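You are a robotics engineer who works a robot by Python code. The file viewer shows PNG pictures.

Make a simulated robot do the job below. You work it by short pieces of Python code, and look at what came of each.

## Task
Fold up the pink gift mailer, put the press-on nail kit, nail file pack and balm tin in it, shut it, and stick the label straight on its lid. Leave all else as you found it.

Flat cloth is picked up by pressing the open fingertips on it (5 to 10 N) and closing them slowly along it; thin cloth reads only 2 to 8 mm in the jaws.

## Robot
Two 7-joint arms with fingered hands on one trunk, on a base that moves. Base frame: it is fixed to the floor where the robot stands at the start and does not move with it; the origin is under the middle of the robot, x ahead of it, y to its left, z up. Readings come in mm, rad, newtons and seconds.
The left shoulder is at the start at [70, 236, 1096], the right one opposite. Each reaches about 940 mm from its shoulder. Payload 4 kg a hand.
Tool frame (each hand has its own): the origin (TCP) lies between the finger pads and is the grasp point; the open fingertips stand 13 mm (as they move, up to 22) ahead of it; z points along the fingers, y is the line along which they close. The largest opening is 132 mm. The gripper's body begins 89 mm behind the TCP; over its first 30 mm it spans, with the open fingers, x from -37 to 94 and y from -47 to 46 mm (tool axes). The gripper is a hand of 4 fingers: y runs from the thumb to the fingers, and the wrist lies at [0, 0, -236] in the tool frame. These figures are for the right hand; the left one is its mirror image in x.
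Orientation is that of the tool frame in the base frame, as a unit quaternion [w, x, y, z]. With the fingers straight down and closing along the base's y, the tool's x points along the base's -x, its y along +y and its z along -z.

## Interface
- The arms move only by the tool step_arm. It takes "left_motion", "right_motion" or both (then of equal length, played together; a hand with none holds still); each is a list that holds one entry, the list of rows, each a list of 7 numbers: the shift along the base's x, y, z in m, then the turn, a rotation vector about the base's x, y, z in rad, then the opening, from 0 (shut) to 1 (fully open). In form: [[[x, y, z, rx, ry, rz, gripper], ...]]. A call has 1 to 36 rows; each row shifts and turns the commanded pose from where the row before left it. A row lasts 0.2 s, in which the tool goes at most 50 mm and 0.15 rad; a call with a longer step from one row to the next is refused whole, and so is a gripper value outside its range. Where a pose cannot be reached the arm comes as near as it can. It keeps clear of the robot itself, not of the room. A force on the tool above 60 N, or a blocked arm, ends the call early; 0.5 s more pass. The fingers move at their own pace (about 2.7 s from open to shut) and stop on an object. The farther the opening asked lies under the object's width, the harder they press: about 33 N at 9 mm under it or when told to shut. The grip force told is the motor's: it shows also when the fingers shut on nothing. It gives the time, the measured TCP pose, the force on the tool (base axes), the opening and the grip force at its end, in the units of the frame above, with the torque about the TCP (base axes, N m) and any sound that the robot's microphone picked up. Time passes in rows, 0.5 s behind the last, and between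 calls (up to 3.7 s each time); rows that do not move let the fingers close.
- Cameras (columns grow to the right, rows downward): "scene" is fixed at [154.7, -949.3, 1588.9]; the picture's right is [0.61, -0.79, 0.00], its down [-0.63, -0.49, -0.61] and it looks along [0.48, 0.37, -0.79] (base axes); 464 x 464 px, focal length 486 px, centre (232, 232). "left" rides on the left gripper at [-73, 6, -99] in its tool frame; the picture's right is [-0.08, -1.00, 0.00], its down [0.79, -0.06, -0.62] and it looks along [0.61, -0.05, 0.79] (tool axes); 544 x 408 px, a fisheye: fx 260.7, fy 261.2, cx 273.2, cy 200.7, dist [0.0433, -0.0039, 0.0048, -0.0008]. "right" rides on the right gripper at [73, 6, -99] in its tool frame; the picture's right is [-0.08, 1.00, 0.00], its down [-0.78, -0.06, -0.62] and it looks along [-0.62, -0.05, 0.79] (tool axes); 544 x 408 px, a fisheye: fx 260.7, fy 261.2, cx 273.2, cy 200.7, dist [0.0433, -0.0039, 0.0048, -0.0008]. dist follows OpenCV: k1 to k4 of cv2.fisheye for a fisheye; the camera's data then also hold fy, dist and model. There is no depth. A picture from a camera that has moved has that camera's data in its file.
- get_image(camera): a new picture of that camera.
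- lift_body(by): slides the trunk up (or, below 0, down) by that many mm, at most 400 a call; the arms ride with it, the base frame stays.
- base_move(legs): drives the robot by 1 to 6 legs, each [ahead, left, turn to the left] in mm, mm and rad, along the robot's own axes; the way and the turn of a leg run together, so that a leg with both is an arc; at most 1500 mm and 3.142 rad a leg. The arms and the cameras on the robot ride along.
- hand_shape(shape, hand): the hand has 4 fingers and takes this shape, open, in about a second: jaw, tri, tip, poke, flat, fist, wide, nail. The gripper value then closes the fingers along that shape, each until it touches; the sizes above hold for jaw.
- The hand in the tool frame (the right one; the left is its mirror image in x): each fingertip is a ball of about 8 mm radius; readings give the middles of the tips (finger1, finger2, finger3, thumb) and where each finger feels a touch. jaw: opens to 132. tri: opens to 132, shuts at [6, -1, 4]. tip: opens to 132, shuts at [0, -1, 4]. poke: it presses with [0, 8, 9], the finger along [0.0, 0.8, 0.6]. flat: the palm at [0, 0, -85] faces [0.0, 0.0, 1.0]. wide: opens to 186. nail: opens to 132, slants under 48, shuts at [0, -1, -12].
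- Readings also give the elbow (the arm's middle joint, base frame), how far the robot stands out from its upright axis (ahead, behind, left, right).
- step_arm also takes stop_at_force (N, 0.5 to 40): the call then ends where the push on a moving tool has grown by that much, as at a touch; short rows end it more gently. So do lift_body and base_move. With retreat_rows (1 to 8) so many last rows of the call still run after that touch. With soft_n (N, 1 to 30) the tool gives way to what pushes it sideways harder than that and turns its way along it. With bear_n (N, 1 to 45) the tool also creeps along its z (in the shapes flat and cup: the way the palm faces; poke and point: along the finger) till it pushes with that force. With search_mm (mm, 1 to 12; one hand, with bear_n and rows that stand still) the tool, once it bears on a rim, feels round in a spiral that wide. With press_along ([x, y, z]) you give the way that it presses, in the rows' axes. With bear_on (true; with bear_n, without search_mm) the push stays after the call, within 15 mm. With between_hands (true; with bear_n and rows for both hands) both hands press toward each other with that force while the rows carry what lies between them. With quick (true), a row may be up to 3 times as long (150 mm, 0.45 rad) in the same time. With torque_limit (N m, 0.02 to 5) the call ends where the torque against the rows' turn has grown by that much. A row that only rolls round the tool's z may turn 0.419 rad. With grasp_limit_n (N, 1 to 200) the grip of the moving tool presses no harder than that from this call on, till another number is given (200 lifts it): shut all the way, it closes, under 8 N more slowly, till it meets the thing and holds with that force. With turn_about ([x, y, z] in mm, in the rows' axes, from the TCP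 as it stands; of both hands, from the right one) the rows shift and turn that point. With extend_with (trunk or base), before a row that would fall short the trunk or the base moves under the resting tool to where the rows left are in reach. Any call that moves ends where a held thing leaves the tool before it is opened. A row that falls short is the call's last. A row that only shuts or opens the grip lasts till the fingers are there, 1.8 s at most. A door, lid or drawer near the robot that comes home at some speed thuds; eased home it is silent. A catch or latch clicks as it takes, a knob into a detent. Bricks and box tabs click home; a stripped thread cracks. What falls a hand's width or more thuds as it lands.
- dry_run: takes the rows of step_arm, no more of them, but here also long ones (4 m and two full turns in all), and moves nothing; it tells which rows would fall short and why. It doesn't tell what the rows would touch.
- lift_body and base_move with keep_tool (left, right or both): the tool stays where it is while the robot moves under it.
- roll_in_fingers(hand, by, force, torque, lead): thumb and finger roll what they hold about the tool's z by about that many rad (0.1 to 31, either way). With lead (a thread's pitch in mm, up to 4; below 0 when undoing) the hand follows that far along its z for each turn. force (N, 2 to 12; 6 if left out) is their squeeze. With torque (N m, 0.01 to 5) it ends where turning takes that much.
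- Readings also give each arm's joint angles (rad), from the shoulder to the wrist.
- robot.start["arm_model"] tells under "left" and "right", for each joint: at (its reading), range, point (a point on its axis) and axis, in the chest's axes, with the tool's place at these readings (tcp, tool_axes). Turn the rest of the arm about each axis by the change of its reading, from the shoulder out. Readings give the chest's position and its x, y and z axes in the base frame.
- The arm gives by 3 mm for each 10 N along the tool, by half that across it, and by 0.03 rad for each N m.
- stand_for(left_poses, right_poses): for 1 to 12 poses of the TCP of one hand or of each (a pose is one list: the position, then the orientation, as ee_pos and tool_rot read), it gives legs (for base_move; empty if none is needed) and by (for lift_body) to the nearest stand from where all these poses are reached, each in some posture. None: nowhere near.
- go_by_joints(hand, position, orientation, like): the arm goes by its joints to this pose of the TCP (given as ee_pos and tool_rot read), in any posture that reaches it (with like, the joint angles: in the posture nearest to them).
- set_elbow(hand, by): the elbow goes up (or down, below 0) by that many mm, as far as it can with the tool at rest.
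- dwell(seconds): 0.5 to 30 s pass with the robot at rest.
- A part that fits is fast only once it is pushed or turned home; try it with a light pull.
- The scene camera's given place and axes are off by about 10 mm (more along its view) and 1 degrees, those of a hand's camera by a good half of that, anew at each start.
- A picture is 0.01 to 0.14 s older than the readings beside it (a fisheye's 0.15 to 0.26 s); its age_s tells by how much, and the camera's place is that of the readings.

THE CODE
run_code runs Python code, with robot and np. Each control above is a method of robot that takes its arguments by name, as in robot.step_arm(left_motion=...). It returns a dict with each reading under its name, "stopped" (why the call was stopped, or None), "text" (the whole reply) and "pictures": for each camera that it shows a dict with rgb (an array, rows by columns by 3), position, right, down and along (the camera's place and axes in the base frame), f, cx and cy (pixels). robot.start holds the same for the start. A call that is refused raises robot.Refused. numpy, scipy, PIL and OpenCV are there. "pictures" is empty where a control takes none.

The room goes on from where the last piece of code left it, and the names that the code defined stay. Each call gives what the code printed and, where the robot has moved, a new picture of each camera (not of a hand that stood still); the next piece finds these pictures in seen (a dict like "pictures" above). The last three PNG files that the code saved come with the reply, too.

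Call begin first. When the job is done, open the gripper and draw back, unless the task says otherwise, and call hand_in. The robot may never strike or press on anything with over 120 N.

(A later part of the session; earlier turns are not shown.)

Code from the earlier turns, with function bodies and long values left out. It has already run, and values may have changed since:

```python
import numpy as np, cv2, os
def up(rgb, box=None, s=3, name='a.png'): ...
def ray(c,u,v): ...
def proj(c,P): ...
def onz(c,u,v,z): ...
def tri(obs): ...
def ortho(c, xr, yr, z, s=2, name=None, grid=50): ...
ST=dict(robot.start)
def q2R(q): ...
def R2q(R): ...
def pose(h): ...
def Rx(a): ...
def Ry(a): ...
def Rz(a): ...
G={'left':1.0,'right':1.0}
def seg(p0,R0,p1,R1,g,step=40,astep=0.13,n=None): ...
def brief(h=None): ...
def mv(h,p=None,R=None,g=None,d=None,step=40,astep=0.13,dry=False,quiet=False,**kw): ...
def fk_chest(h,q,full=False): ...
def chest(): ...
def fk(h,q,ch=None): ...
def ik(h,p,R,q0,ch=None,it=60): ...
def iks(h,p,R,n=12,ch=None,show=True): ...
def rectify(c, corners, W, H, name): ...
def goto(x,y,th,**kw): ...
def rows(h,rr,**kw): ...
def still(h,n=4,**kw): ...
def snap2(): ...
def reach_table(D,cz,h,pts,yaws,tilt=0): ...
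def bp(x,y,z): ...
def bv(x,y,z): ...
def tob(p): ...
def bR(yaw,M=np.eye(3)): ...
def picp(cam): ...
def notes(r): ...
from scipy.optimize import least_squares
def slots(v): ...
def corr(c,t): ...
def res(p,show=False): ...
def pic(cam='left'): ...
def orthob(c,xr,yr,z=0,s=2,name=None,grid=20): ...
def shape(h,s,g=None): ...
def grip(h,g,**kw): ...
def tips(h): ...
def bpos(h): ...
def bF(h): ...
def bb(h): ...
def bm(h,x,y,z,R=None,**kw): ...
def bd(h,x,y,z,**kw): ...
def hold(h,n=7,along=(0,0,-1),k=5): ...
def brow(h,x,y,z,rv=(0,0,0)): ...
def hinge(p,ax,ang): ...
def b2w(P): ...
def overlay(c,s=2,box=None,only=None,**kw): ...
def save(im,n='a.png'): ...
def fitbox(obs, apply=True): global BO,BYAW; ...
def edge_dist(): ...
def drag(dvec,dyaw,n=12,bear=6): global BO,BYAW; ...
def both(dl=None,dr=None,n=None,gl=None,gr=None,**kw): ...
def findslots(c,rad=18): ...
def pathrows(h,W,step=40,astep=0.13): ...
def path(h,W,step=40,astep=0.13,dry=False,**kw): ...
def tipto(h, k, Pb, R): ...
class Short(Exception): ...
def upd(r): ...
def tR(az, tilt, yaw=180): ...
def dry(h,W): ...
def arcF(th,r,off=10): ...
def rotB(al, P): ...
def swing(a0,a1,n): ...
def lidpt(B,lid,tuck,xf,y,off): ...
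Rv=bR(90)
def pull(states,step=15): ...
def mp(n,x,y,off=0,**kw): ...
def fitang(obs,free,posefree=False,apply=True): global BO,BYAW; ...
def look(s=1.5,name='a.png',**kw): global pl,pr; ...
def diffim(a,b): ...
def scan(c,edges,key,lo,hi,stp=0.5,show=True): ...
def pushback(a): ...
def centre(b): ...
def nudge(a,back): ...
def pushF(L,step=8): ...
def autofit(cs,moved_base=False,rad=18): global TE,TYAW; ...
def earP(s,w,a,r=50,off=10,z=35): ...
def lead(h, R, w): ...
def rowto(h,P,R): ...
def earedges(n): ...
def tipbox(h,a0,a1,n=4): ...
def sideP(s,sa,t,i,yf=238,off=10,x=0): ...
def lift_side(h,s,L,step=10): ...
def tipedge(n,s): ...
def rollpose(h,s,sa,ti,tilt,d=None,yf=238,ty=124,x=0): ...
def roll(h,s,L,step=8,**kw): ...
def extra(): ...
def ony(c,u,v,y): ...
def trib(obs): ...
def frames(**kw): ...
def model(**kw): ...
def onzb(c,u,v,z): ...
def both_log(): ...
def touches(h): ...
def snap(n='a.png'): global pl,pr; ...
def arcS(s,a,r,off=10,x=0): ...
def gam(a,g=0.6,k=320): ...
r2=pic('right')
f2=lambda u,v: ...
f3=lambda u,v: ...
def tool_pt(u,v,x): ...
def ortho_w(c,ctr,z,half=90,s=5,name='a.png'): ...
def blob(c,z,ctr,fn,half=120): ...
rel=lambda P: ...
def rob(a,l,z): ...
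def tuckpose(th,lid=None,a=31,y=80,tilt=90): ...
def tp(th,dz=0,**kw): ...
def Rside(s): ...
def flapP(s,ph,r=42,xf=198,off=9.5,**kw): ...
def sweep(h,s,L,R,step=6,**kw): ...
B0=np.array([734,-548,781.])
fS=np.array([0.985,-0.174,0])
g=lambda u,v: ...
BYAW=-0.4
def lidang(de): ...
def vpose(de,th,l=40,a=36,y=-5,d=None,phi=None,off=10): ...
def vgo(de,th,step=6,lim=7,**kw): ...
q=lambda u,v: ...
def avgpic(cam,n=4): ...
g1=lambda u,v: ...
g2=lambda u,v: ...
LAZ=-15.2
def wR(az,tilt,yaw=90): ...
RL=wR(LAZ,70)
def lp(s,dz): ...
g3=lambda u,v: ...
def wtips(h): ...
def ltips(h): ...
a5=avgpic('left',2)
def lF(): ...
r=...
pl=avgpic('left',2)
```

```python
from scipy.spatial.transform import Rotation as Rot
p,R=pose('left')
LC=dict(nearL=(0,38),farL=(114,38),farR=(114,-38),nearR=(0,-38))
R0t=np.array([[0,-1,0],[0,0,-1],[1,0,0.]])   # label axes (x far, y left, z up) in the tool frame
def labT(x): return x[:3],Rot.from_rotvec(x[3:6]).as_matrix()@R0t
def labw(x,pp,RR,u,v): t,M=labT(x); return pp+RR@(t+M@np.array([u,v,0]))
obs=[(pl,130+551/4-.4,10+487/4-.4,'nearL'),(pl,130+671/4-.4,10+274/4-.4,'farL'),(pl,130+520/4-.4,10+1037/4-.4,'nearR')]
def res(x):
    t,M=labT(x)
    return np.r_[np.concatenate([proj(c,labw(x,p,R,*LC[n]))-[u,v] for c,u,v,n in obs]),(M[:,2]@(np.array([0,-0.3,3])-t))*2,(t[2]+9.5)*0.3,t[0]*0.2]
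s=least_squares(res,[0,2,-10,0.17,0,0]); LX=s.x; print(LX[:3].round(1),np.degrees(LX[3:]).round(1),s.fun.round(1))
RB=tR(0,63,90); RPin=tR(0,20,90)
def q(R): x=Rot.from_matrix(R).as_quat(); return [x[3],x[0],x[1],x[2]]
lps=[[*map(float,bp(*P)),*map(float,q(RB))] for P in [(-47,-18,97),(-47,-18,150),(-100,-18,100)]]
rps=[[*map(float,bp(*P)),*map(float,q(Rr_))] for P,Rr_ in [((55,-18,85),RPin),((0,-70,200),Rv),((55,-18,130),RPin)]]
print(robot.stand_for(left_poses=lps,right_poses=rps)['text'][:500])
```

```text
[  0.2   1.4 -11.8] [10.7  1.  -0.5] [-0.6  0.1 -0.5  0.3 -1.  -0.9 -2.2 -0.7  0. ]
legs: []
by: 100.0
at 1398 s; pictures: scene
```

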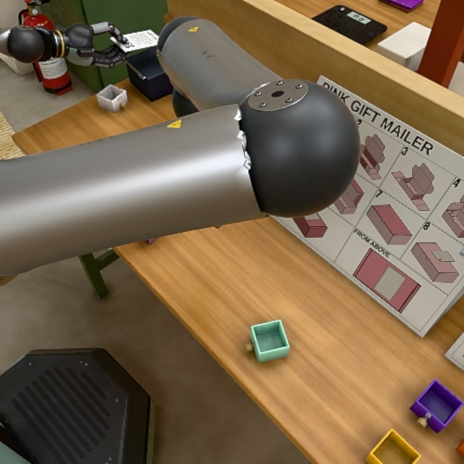

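```python
G['right']=0.9
W=[(bp(-110,-300,220),bR(45)),(bp(-140,-330,220),Rv)]
if dry('right',W): path('right',W); still('right',2)
pr=pic('right'); up(pr['rgb'],None,2,'a.png')
ortho(pr,(-1200,400),(-1200,600),0,0.6,'b.png',200);
```

```text
4 | every row is in reach
right box [-141.9 -329.8  220.5] F [ 0.8 -0.1  1. ] w 119.2 gf 0.0 | stop:
at 1402 s; pictures: scene, right, a.png, b.png
```

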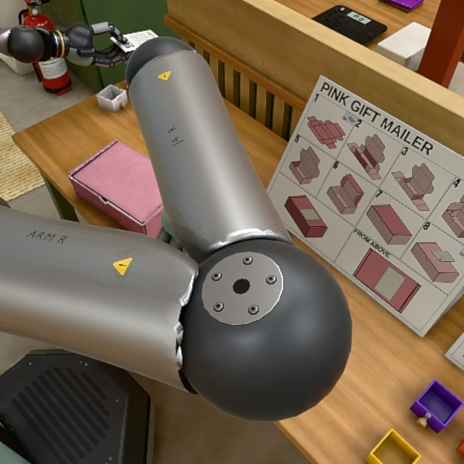

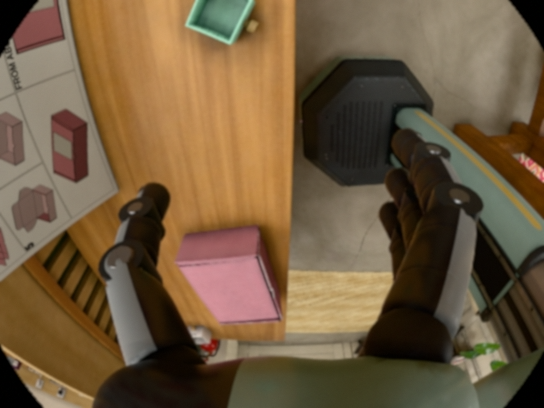

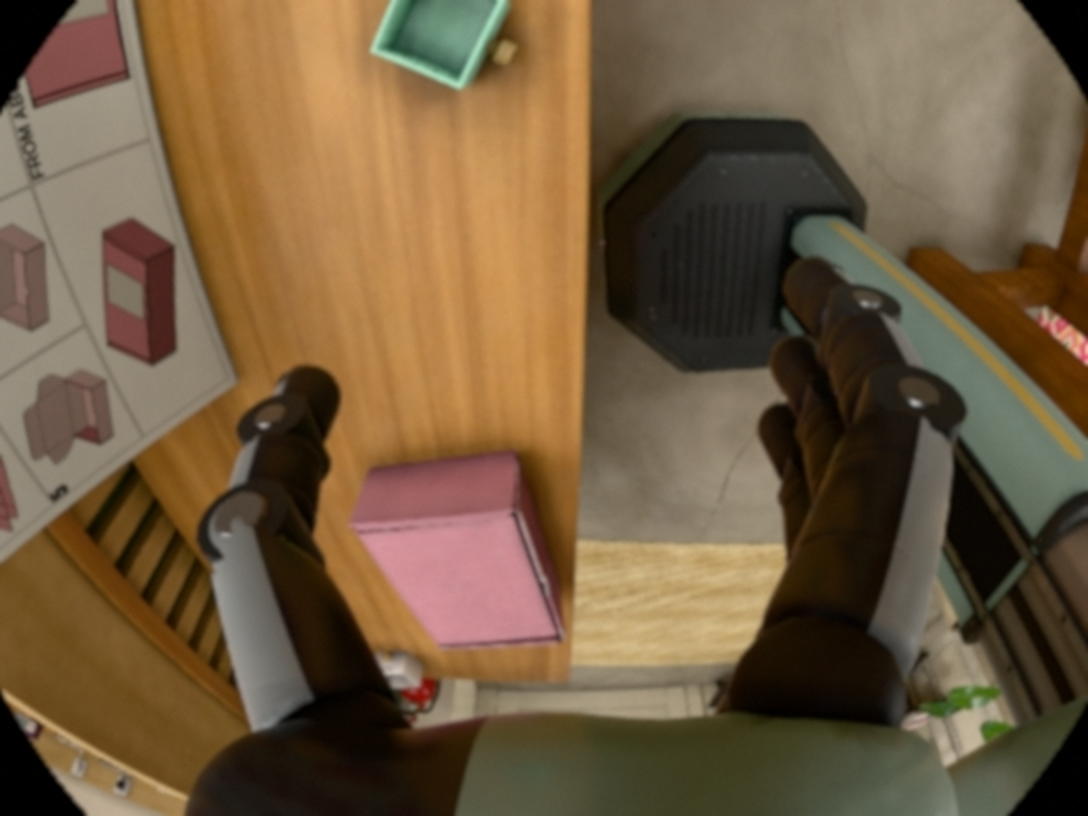

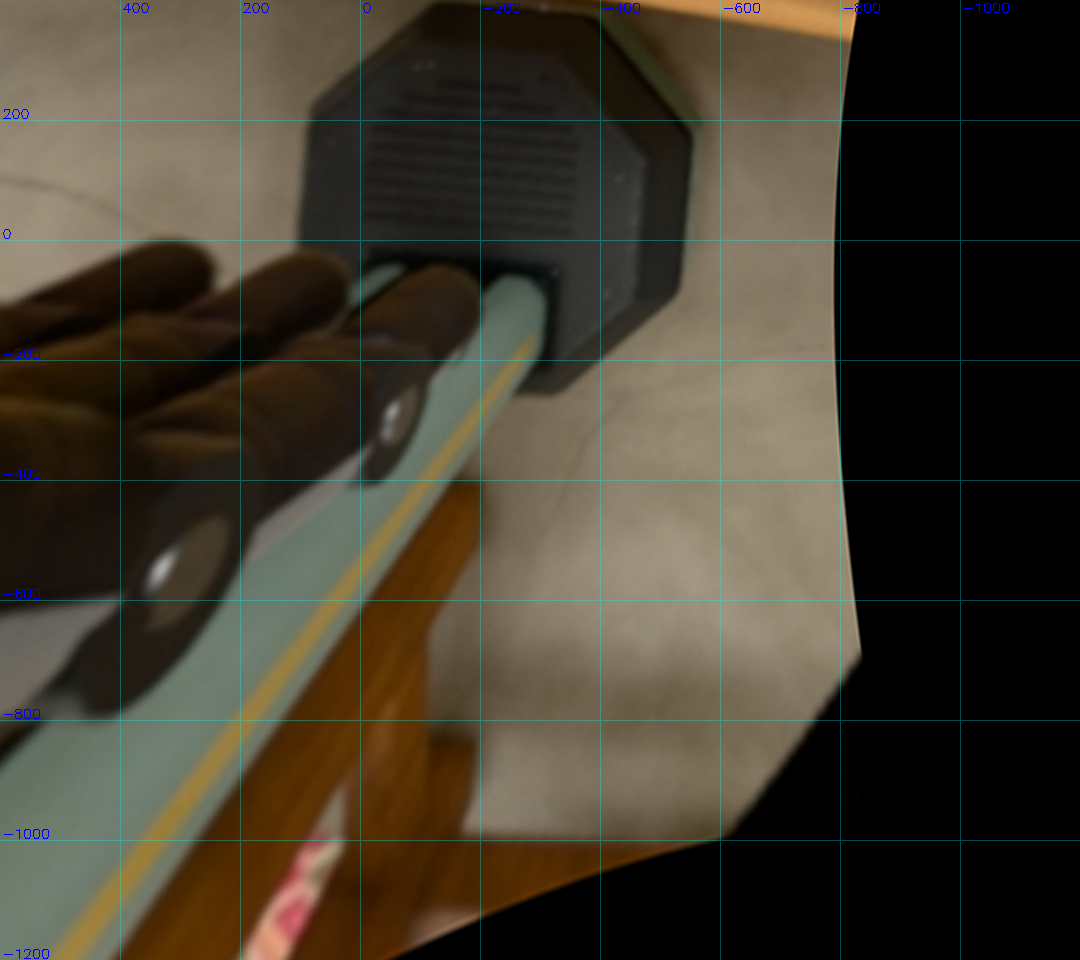

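```python
p,R=pose('left'); path('left',[(p+[-30,0,50],R)],step=15)
goto(-18,-318,-0.10)
print(tob(pose('left')[0]),tob(pose('right')[0]),ST['stands out'])
RB=tR(0,63,90)
W=[(bp(40,150,190),tR(-8,66,90)),(bp(-47,-18,170),RB)]
okL=dry('left',W+[(bp(-47,-18,95),RB),(bp(-75,-18,95),RB),(bp(-100,-18,120),RB)])
```

```text
left box [235.5 272.9 200.5] F [-0.1 -0.7 -0.5] w 0.9 gf 12.0 | stop: 
base [-19.2, -317.4, -0.106] None
[ 88.40012736 258.12343459 199.8       ] [-291.49547308 -345.44342399  221.        ] [684.0, 288.0, 635.0, 628.0]
7 | every row is in reach
at 1406 s; pictures: scene, right, left
```

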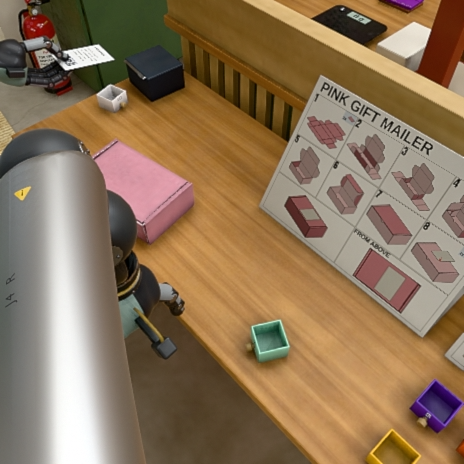

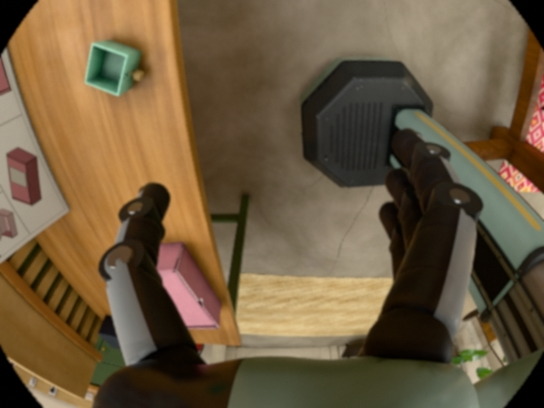

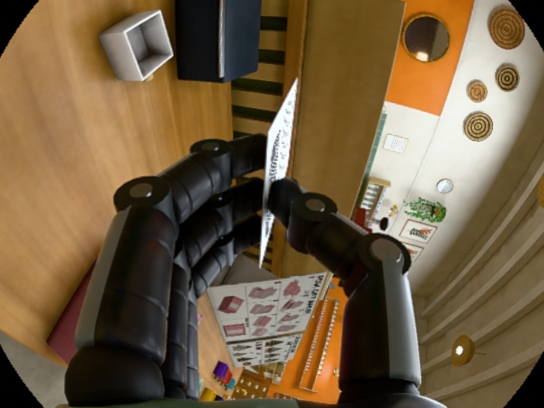

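```python
L_=np.radians(29.1); eu=np.array([659.6-734.1,-969.8+547.8,0]); eu/=np.linalg.norm(eu); ev=fS*np.sin(L_)+[0,0,np.cos(L_)]
def rect(c,u0,u1,v0,v1,s=4):
    U,V=np.meshgrid(np.arange(u0,u1,1/s),np.arange(v1,v0,-1/s)); P=B0+U[...,None]*eu+V[...,None]*ev
    uv=proj(c,P.reshape(-1,3)).reshape(*U.shape,2).astype(np.float32); return cv2.remap(c['rgb'],uv[...,0],uv[...,1],cv2.INTER_CUBIC)
save(rect(r2,0,435,0,200,3.6),'a.png')
```

```text
at 1406 s; pictures: a.png
```

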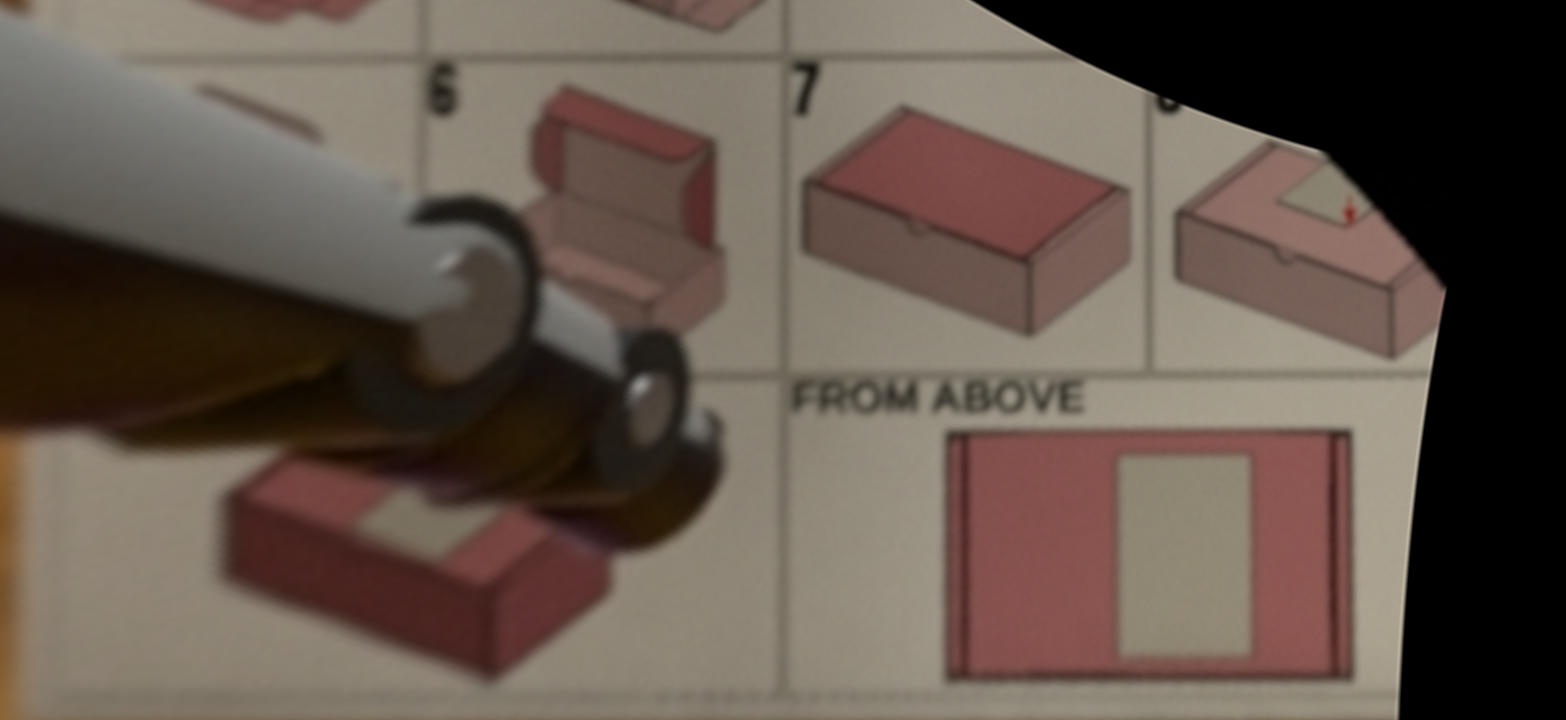

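```python
LADJ=np.zeros(3)   # dx, dy, dyaw
def labpose(dz,sg=16.5,dx=0):
    t,M=labT(LX); Rl=Rz(BYAW+LADJ[2])@Ry(sg); Rt_=Rl@M.T
    far=bp(58+LADJ[0]+dx,-19.5+LADJ[1],68.3+dz); near=far-Rl@np.array([114,0,0])
    return (near-Rt_@t,Rt_)
w=labpose(0); print(tob(w[0]),w[1].round(2))
W=[(bp(30,150,190),tR(-8,66,90)),labpose(70),labpose(15)]
if dry('left',W): path('left',W,step=25)
RV=tR(0,15,90); G['right']=1.0
W=[(bp(-150,-250,240),Rv),(bp(20,-110,215),RV),(bp(35,-40,200),RV)]
if dry('right',W): path('right',W,step=30); still('right',3)
pr=avgpic('right',3); pl=avgpic('left',2)
up(pr['rgb'],None,2.5,'a.png'); up(pl['rgb'],(100,0,400,300),3.5,'b.png')
```

```text
[-40.17614673 -19.08568856  96.5093166 ] [[ 0.01 -0.46  0.89]
 [-1.    0.01  0.01]
 [-0.02 -0.89 -0.46]]
5 | every row is in reach
left box [-40.3 -19.6 112.6] F [0.5 0.7 0. ] w 0.9 gf 12.0 | stop: 
6 | every row is in reach
right box [ 34.9 -39.1 202.7] F [0.2 0.1 0.3] w 131.7 gf 0.0 | stop:
at 1414 s; pictures: scene, right, left, a.png, b.png
```

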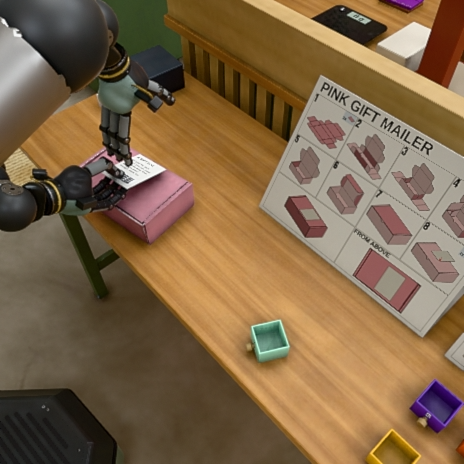

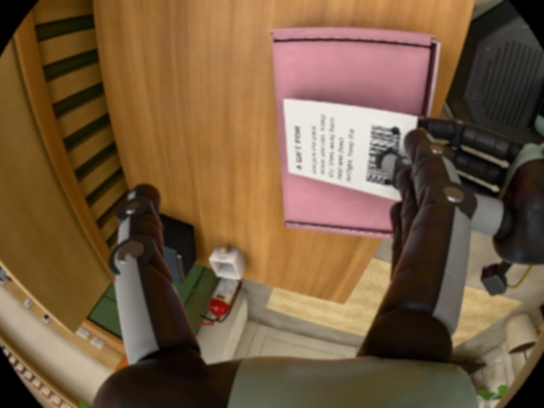

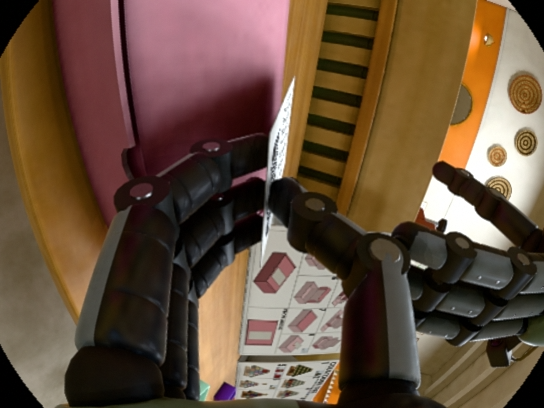

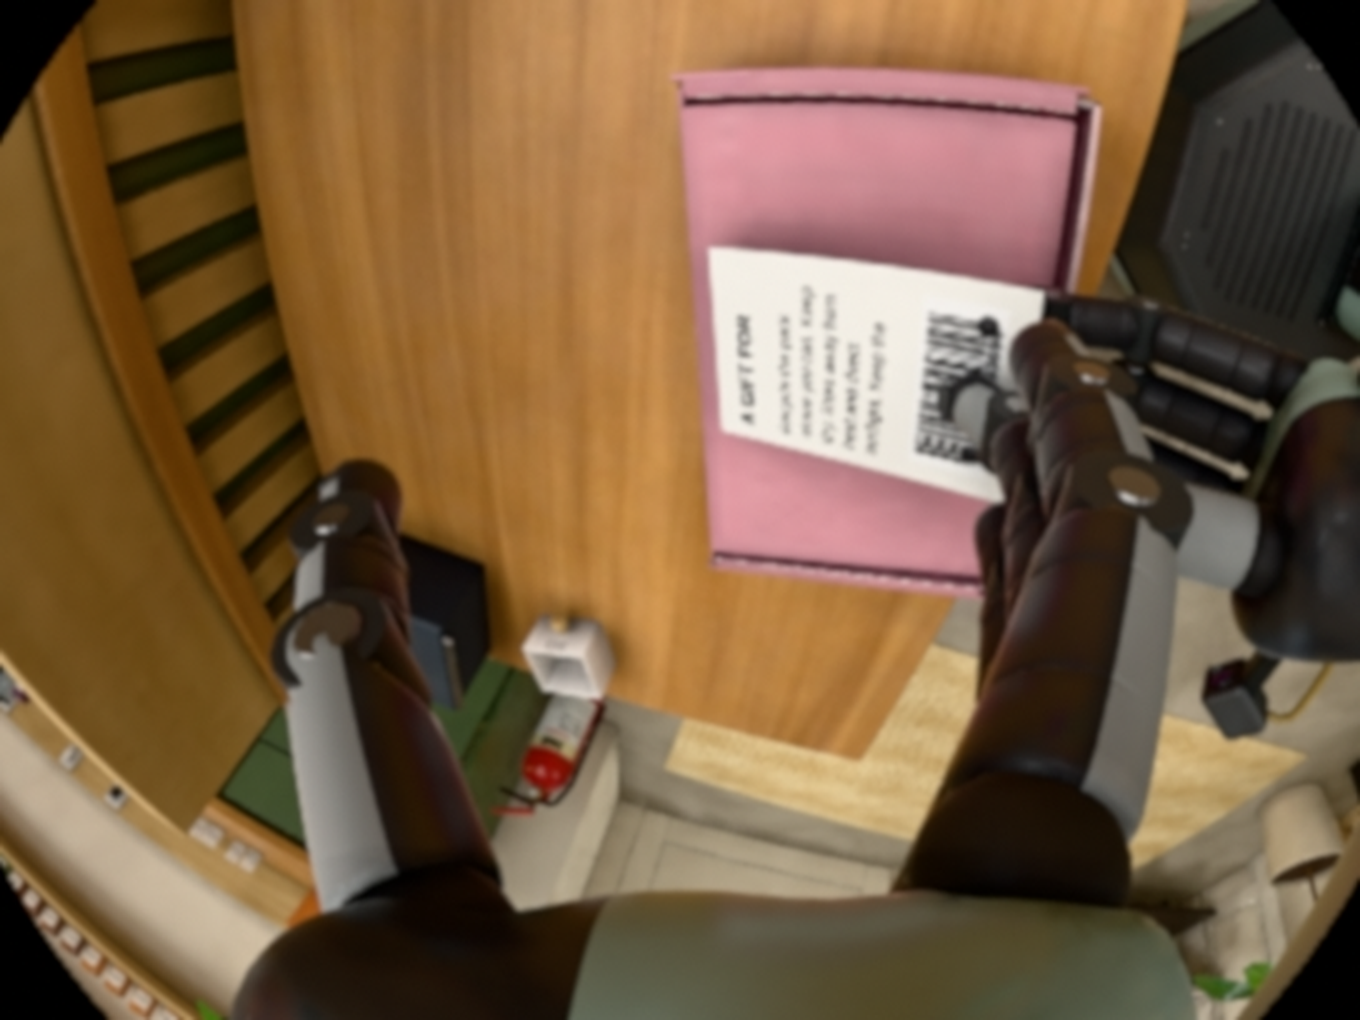

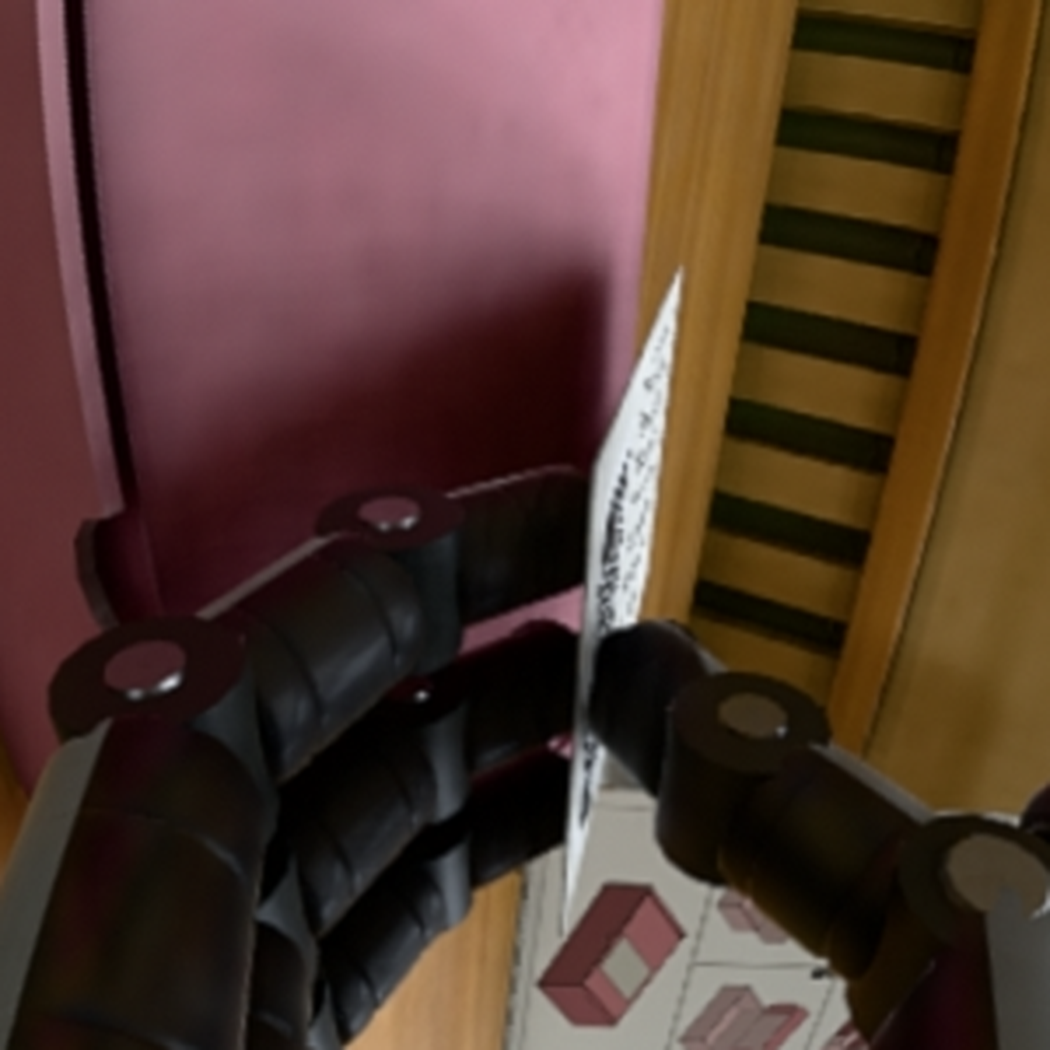

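```python
p,R=pose('left')
obs=[(pl,100+594/3.5-.35,466/3.5-.35,'nearL'),(pl,100+682/3.5-.35,267/3.5-.35,'farL'),(pl,100+564/3.5-.35,930/3.5-.35,'nearR')]
s=least_squares(res,LX); LX=s.x; print(LX[:3].round(1),np.degrees(LX[3:]).round(1),s.fun.round(1))
Z={n:tob(labw(LX,p,R,*LC[n])) for n in LC}; print({n:v.round(1) for n,v in Z.items()})
g=lambda u,v:(pr,u/2.5-.3,v/2.5-.3)
for n,uv in dict(farR=(708,247),farL=(723,431),nearR=(1045,291),nearL=(1003,503)).items(): print(n,onzb(*g(*uv),Z[n][2]))
for n,uv,z in [('wall back R',(675,77),68),('wall front R',(1090,92),68),('lid back R',(686,104),68.5),('lid front R',(1077,120),64),('lid back L',(714,553),68.5),('wall back L',(713,567),68),('lid L edge',(975,578),65)]: print(n,onzb(*g(*uv),z))
orthob(pr,(-85,85),(-125,125),68,4.5,'a.png',grid=10); orthob(pr,(30,85),(-80,40),Z['farL'][2],9,'b.png',grid=10);
```

```text
[ 0.2  1.6 -9.1] [ 9.2 -0.  -0.5] [-0.  -0.  -0.  -0.  -0.1  0.  -0.1  0.1  0. ]
{'nearL': array([-48.6,  19.3, 114.5]), 'farL': array([60. , 21.6, 79.9]), 'farR': array([ 61.4, -54.4,  79.4]), 'nearR': array([-47.2, -56.7, 114. ])}
farR [ 59.9 -53.1  79.4]
farL [57.8 23.8 79.9]
nearR [-49.5 -56.4 114. ]
nearL [-51.   20.7 114.5]
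wall back R [  70.4 -113.1   68. ]
wall front R [ -68.9 -113.6   68. ]
lid back R [  67.1 -103.2   68.5]
lid front R [ -66.6 -103.4   64. ]
lid back L [ 67.9 103.1  68.5]
wall back L [ 69.  113.4  68. ]
lid L edge [-62.3 103.3  65. ]
at 1414 s; pictures: a.png, b.png
```

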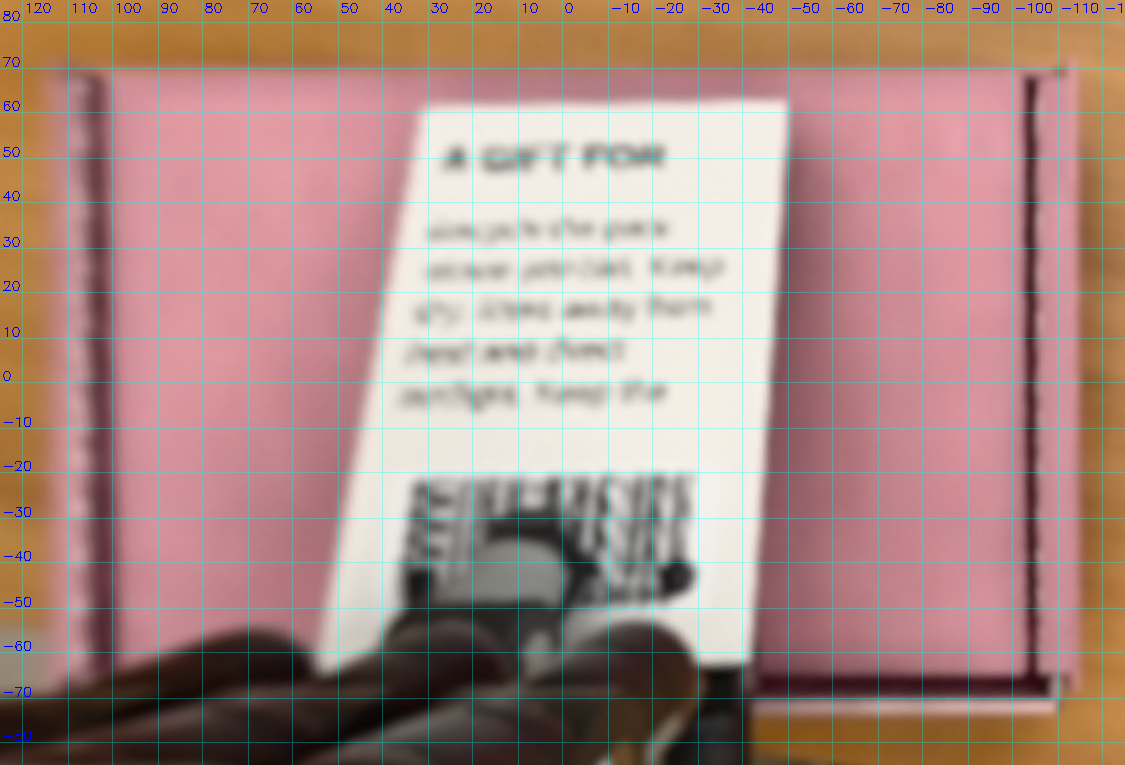

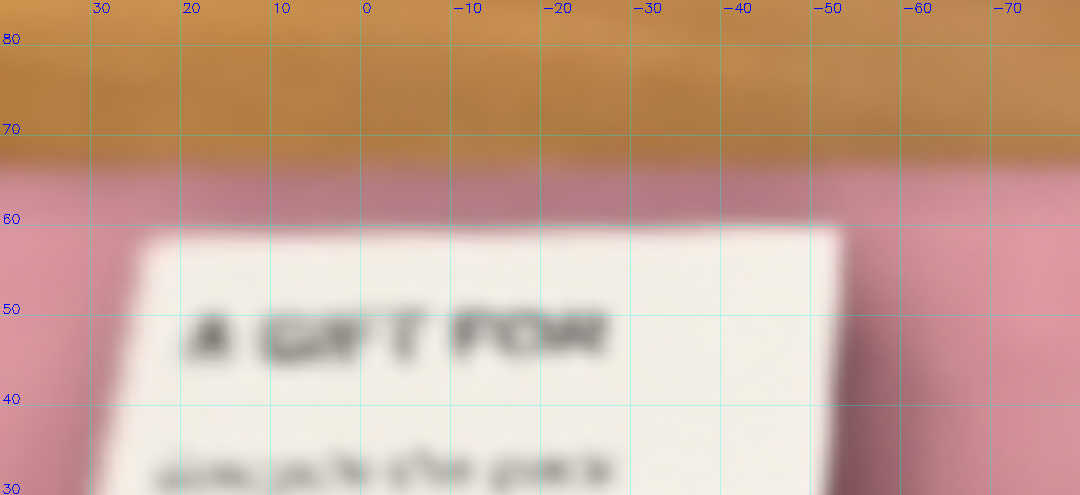

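```python
LADJ[:]=[0.3,-1.2,-0.2]
path('right',[(bp(60,-45,205),RV)])
path('left',[labpose(9,17)],step=4); still('left',2); path('left',[labpose(4,17)],step=3,stop_at_force=2); still('left',3)
def labcheck():
    global pl,pr
    pr=avgpic('right',3); pl=avgpic('left',2); p,R=pose('left'); Z={n:tob(labw(LX,p,R,*LC[n])) for n in LC}; print({n:v.round(1).tolist() for n,v in Z.items()})
    # picture rectified in the label's own plane
    t,M=labT(LX); U,V=np.meshgrid(np.arange(130,-15,-1/6),np.arange(55,-55,-1/6),indexing='ij')
    P=p+(t+U[...,None]*M[:,0]+V[...,None]*M[:,1])@R.T; uv=proj(pr,P.reshape(-1,3)).reshape(*U.shape,2).astype(np.float32)
    im=cv2.remap(pr['rgb'],uv[...,0],uv[...,1],cv2.INTER_CUBIC); cv2.rectangle(im,(int(17*6),int(16*6)),(int(93*6),int(130*6)),(0,255,0),1); save(im,'b.png')
    orthob(pr,(-85,85),(-125,125),68.5,4.5,'a.png',grid=10); up(pl['rgb'],(100,0,400,300),3,'c.png')
labcheck()
```

```text
right box [ 58.9 -44.6 202.7] F [-0.6  0.1 -0.6] w 131.7 gf 0.0 | stop: 
left box [-42.1 -22.3 109.4] F [ 0.2  0.  -0.4] w 0.0 gf 11.8 | stop: 
left box [-41.3 -21.3 102.4] F [ 0.6  0.  -0.2] w 0.0 gf 12.1 | stop: 
{'nearL': [-49.7, 16.7, 105.4], 'farL': [59.5, 16.2, 72.4], 'farR': [59.0, -59.8, 72.1], 'nearR': [-50.1, -59.3, 105.1]}
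at 1419 s; pictures: scene, right, left, b.png, a.png, c.png
```

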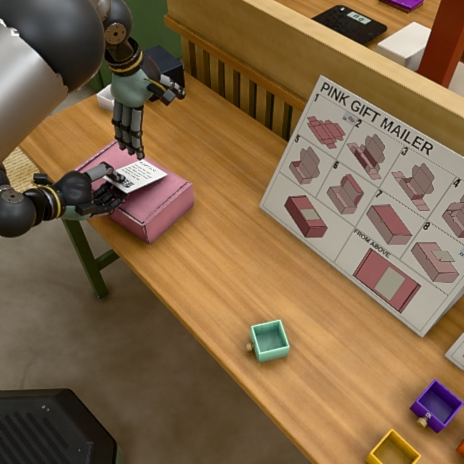

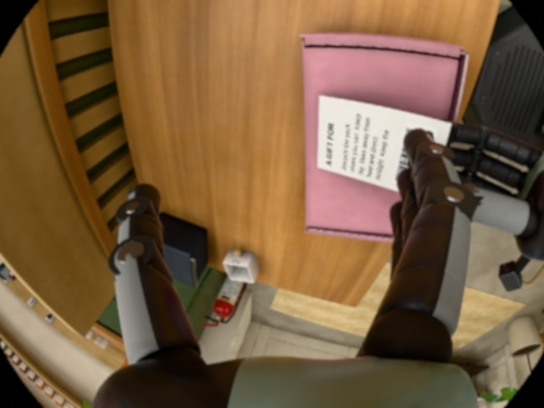

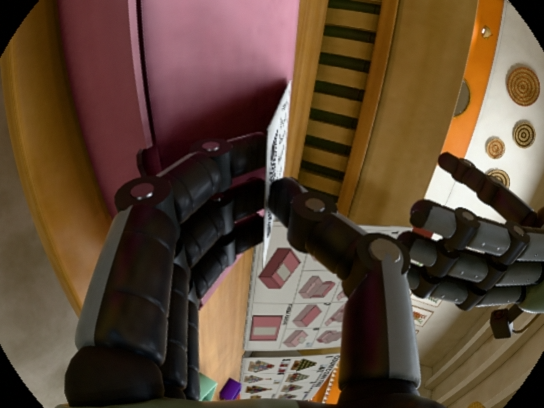

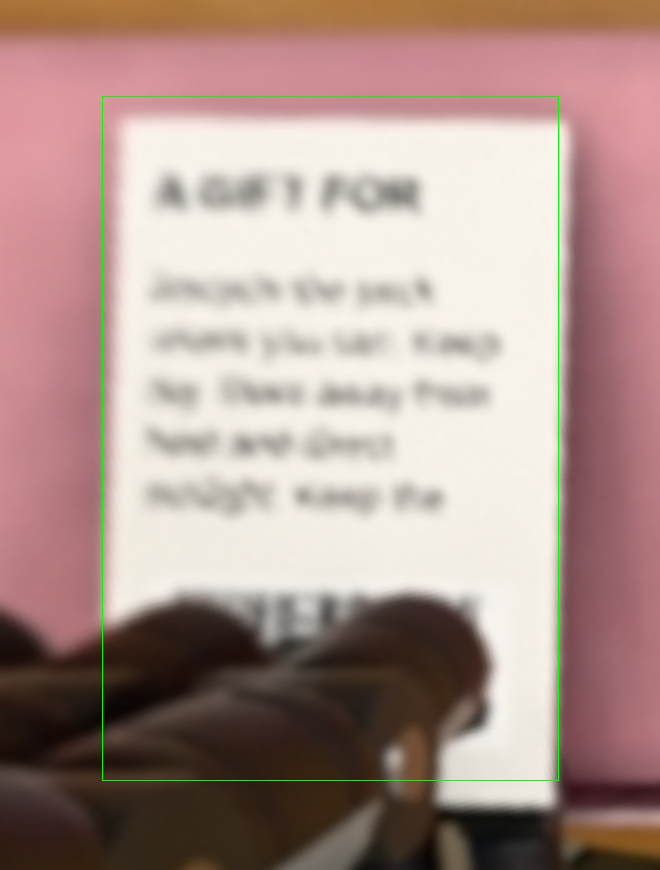

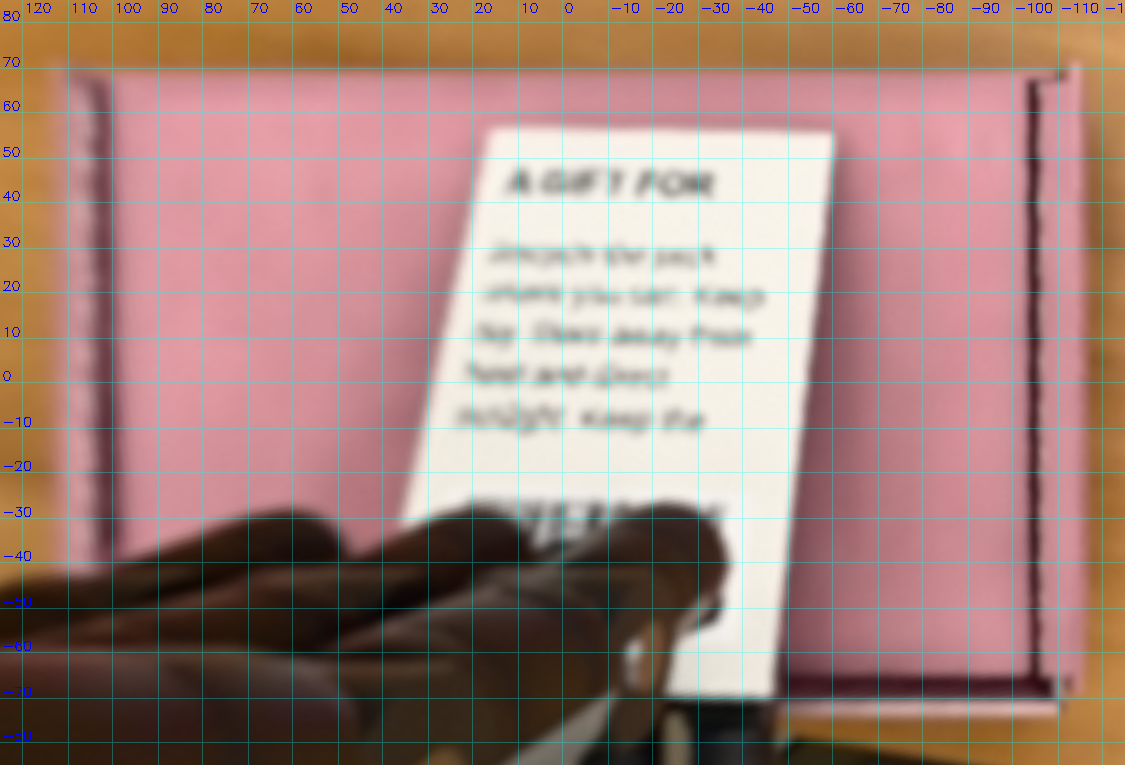

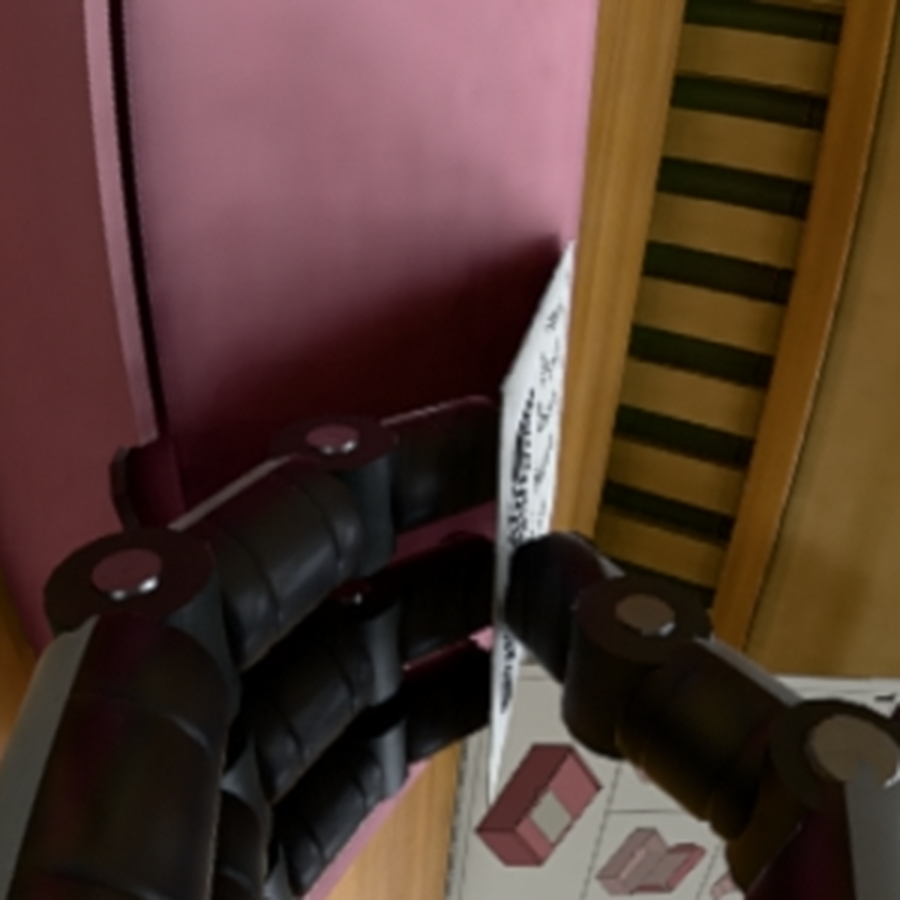

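```python
def lrow(dx,dy,dz,yaw=0,about=None):
    d=Rz(BYAW)@np.array([dx,dy,dz])/1000; return [*map(float,d),0,0,float(np.radians(yaw)),G['left']]
rows('left',[lrow(0,0,2.5)]+[lrow(0,0,0)]*2)
rows('left',[lrow(1,0.25,0,0.3)]*2+[lrow(0,0,0)]*3); bb('left')
rows('left',[lrow(0,0,-1.5)]*2+[lrow(0,0,0)]*3); bb('left'); extra()
labcheck()
```

```text
left box [-42.5 -20.1 104.4] F [-0.3 -0.1  0.3] w 0.0 gf 12.2 | stop: 
left box [-41.6 -20.7 100.8] F [-0.  -0.   0.4] w 0.0 gf 12.1 | stop: 
[]
{'nearL': [-50.4, 17.1, 103.5], 'farL': [58.6, 17.4, 70.3], 'farR': [58.7, -58.6, 69.9], 'nearR': [-50.4, -58.9, 103.2]}
at 1422 s; pictures: scene, b.png, a.png, c.png
```

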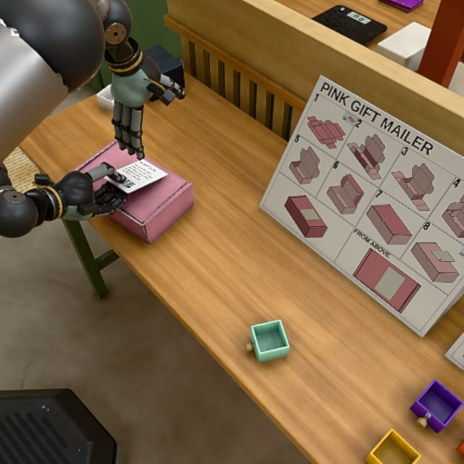

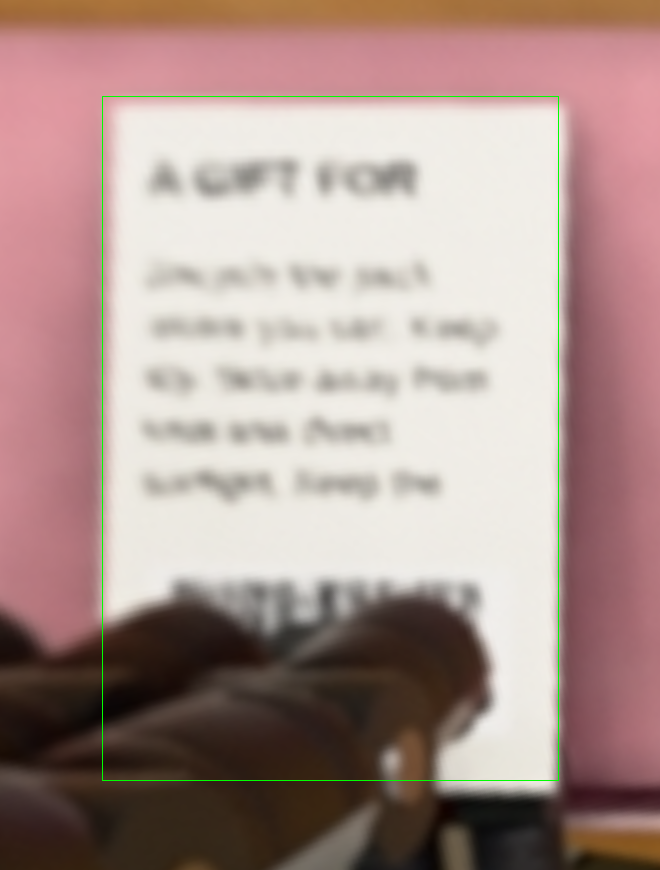

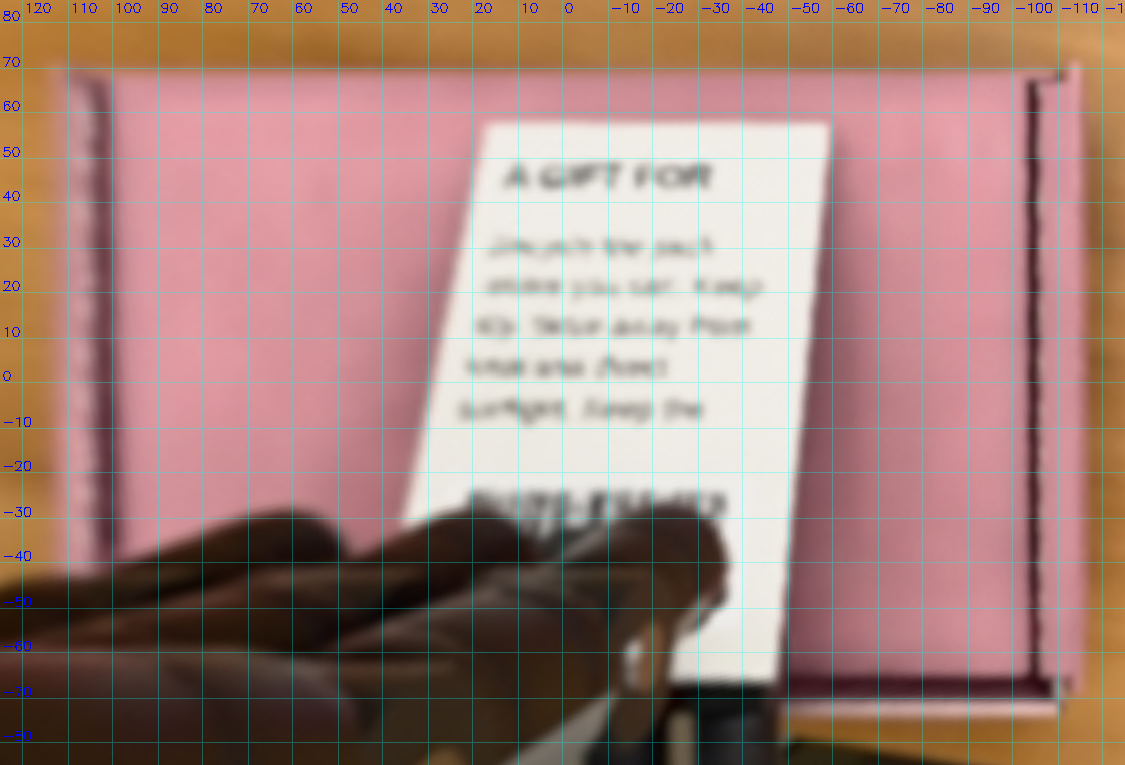

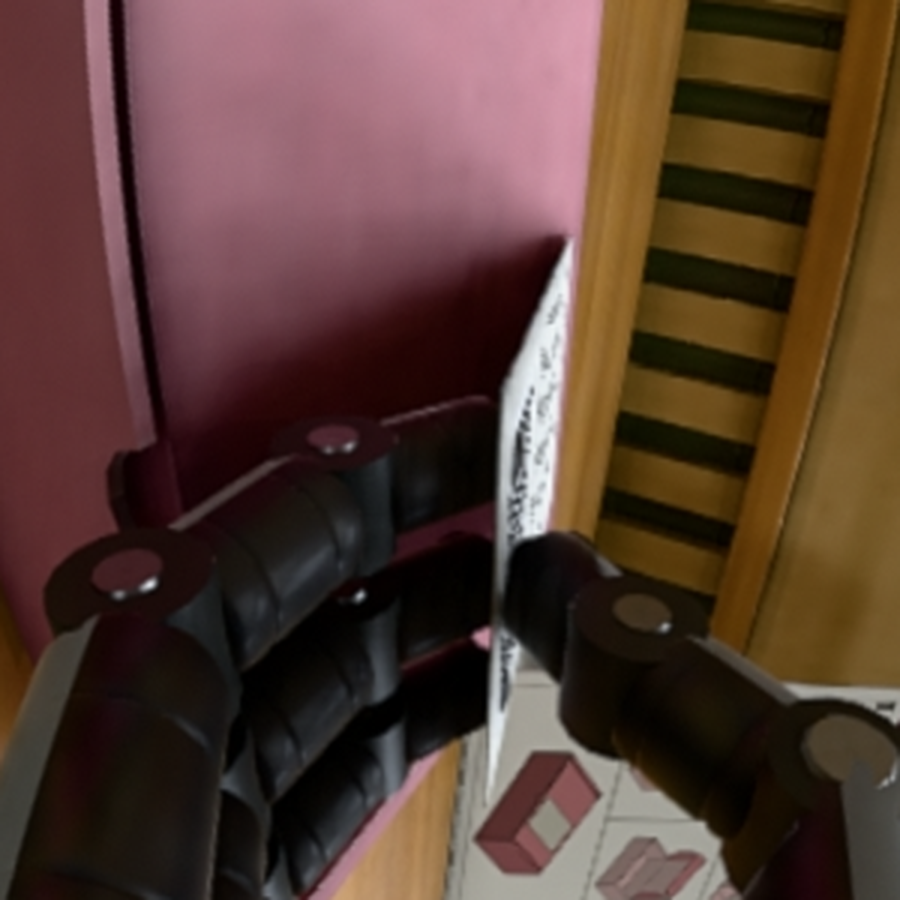

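```python
rows('left',[lrow(-0.4,0,-1.2)]*2+[lrow(0,0,0)]*2); bb('left')
RQ=tR(0,10,90); G['right']=0.03
W=[(bp(70,-25,170),RQ),tipto('right',1,(50,-21.5,115),RQ)]
if dry('right',W+[tipto('right',1,(48,-21.5,78),RQ)]):
    path('right',W,step=12); still('right',5); path('right',[tipto('right',1,(48,-21.5,88),RQ)],step=5,stop_at_force=2); print(tips('right'))
    hold('right',4,k=12); touches('right'); bb('left'); extra()
    look(s=1.6)
```

```text
left box [-41.3 -21.2  98.2] F [ 0.4 -0.2  0.1] w 0.0 gf 12.4 | stop: 
3 | right hand would fall short: row 3 (row 3: joint 2, 3 at its end (1 is at the shoulder); short by 25.0 mm and 0.0 rad; another posture of the arm reaches the last pose; with extend_with the robot looks for a place from which the rows are in reach)
at 1423 s; pictures: scene
```

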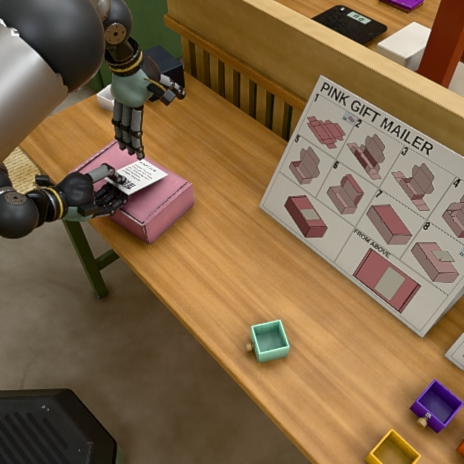

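```python
labcheck()
ps=robot.get_image(camera='scene')['pictures']['scene']
up(ps['rgb'],(60,60,400,400),3,'d.png')
print(ST['text'])
print(tips('left'),tips('right'))
```

```text
{'nearL': [-50.1, 16.6, 100.9], 'farL': [58.9, 16.9, 67.7], 'farR': [59.0, -59.1, 67.3], 'nearR': [-50.1, -59.4, 100.6]}
time: 1422.6
left_ee_pos: [544.1, -346.4, 881.2]
left_tool_rot: [0.376, -0.595, 0.606, -0.372]
left_force: [-0.5, 0.5, -0.3]
left_mean force: [0.37, -0.22, 0.09]
left_ft_torque: [0.01, -0.02, 0.03]
left_width: 0.0
left_gripper_force: 12.4
left_shape: jaw
left_fingertips: [[-22.7, 5.5, 4.8], [-0.7, 5.5, 3.3], [23.3, 6.2, 5.3], [0.2, -6.7, 3.7]]
left_touch: [[-23.0, -0.6, 2.7], [-0.3, 0.3, 2.9], [23.1, 0.3, 4.0], [-0.2, -0.9, 4.3]]
left_joint angles: [1.333, 0.286, -2.246, 1.93, 0.567, -1.66, -1.464]
left_elbow: [408.2, -49.2, 1156.3]
right_ee_pos: [645.6, -370.2, 985.6]
right_tool_rot: [0.093, -0.699, 0.702, -0.095]
right_force: [0.2, -0.1, 0.9]
right_mean force: [0.38, -0.27, 0.43]
right_ft_torque: [-0.02, 0.0, 0.04]
right_width: 131.7
right_gripper_force: 0.1
right_shape: jaw
right_fingertips: [[23.0, 74.3, 5.1], [0.0, 73.7, 4.1], [-23.1, 73.8, 5.2], [0.2, -74.5, 4.1]]
right_joint angles: [1.918, 0.003, -2.077, 1.232, -1.089, 0.243, -0.394]
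right_elbow: [361.2, -565.8, 1361.3]
left joints allow a turn about the tool's z of: [2.793, -4.887]
trunk travel left (down, up): [-734.0, 206.0]
robot x, y, heading: [-19.0, -317.4, -0.106]
stands out: [752.0, 288.0, 384.0, 304.0]
chest position: [-13.7, -316.7, 1256.6]
chest axes: [[0.9947, -0.1023, -0.0041], [0.1023, 0.9947, -0.0004], [0.0041, -0.0001, 1.0]]
[[-39.3   1.6  91.4]
 [-40.7 -20.4  91.8]
 [-39.3 -44.4  90. ]
 [-35.  -21.5 102.6]] [[ -9.9 -67.5 178.1]
 [ -9.6 -44.5 179.2]
 [ -9.5 -21.4 178.1]
 [133.4 -44.3 218.3]]
at 1423 s; pictures: a.png, c.png, d.png
```

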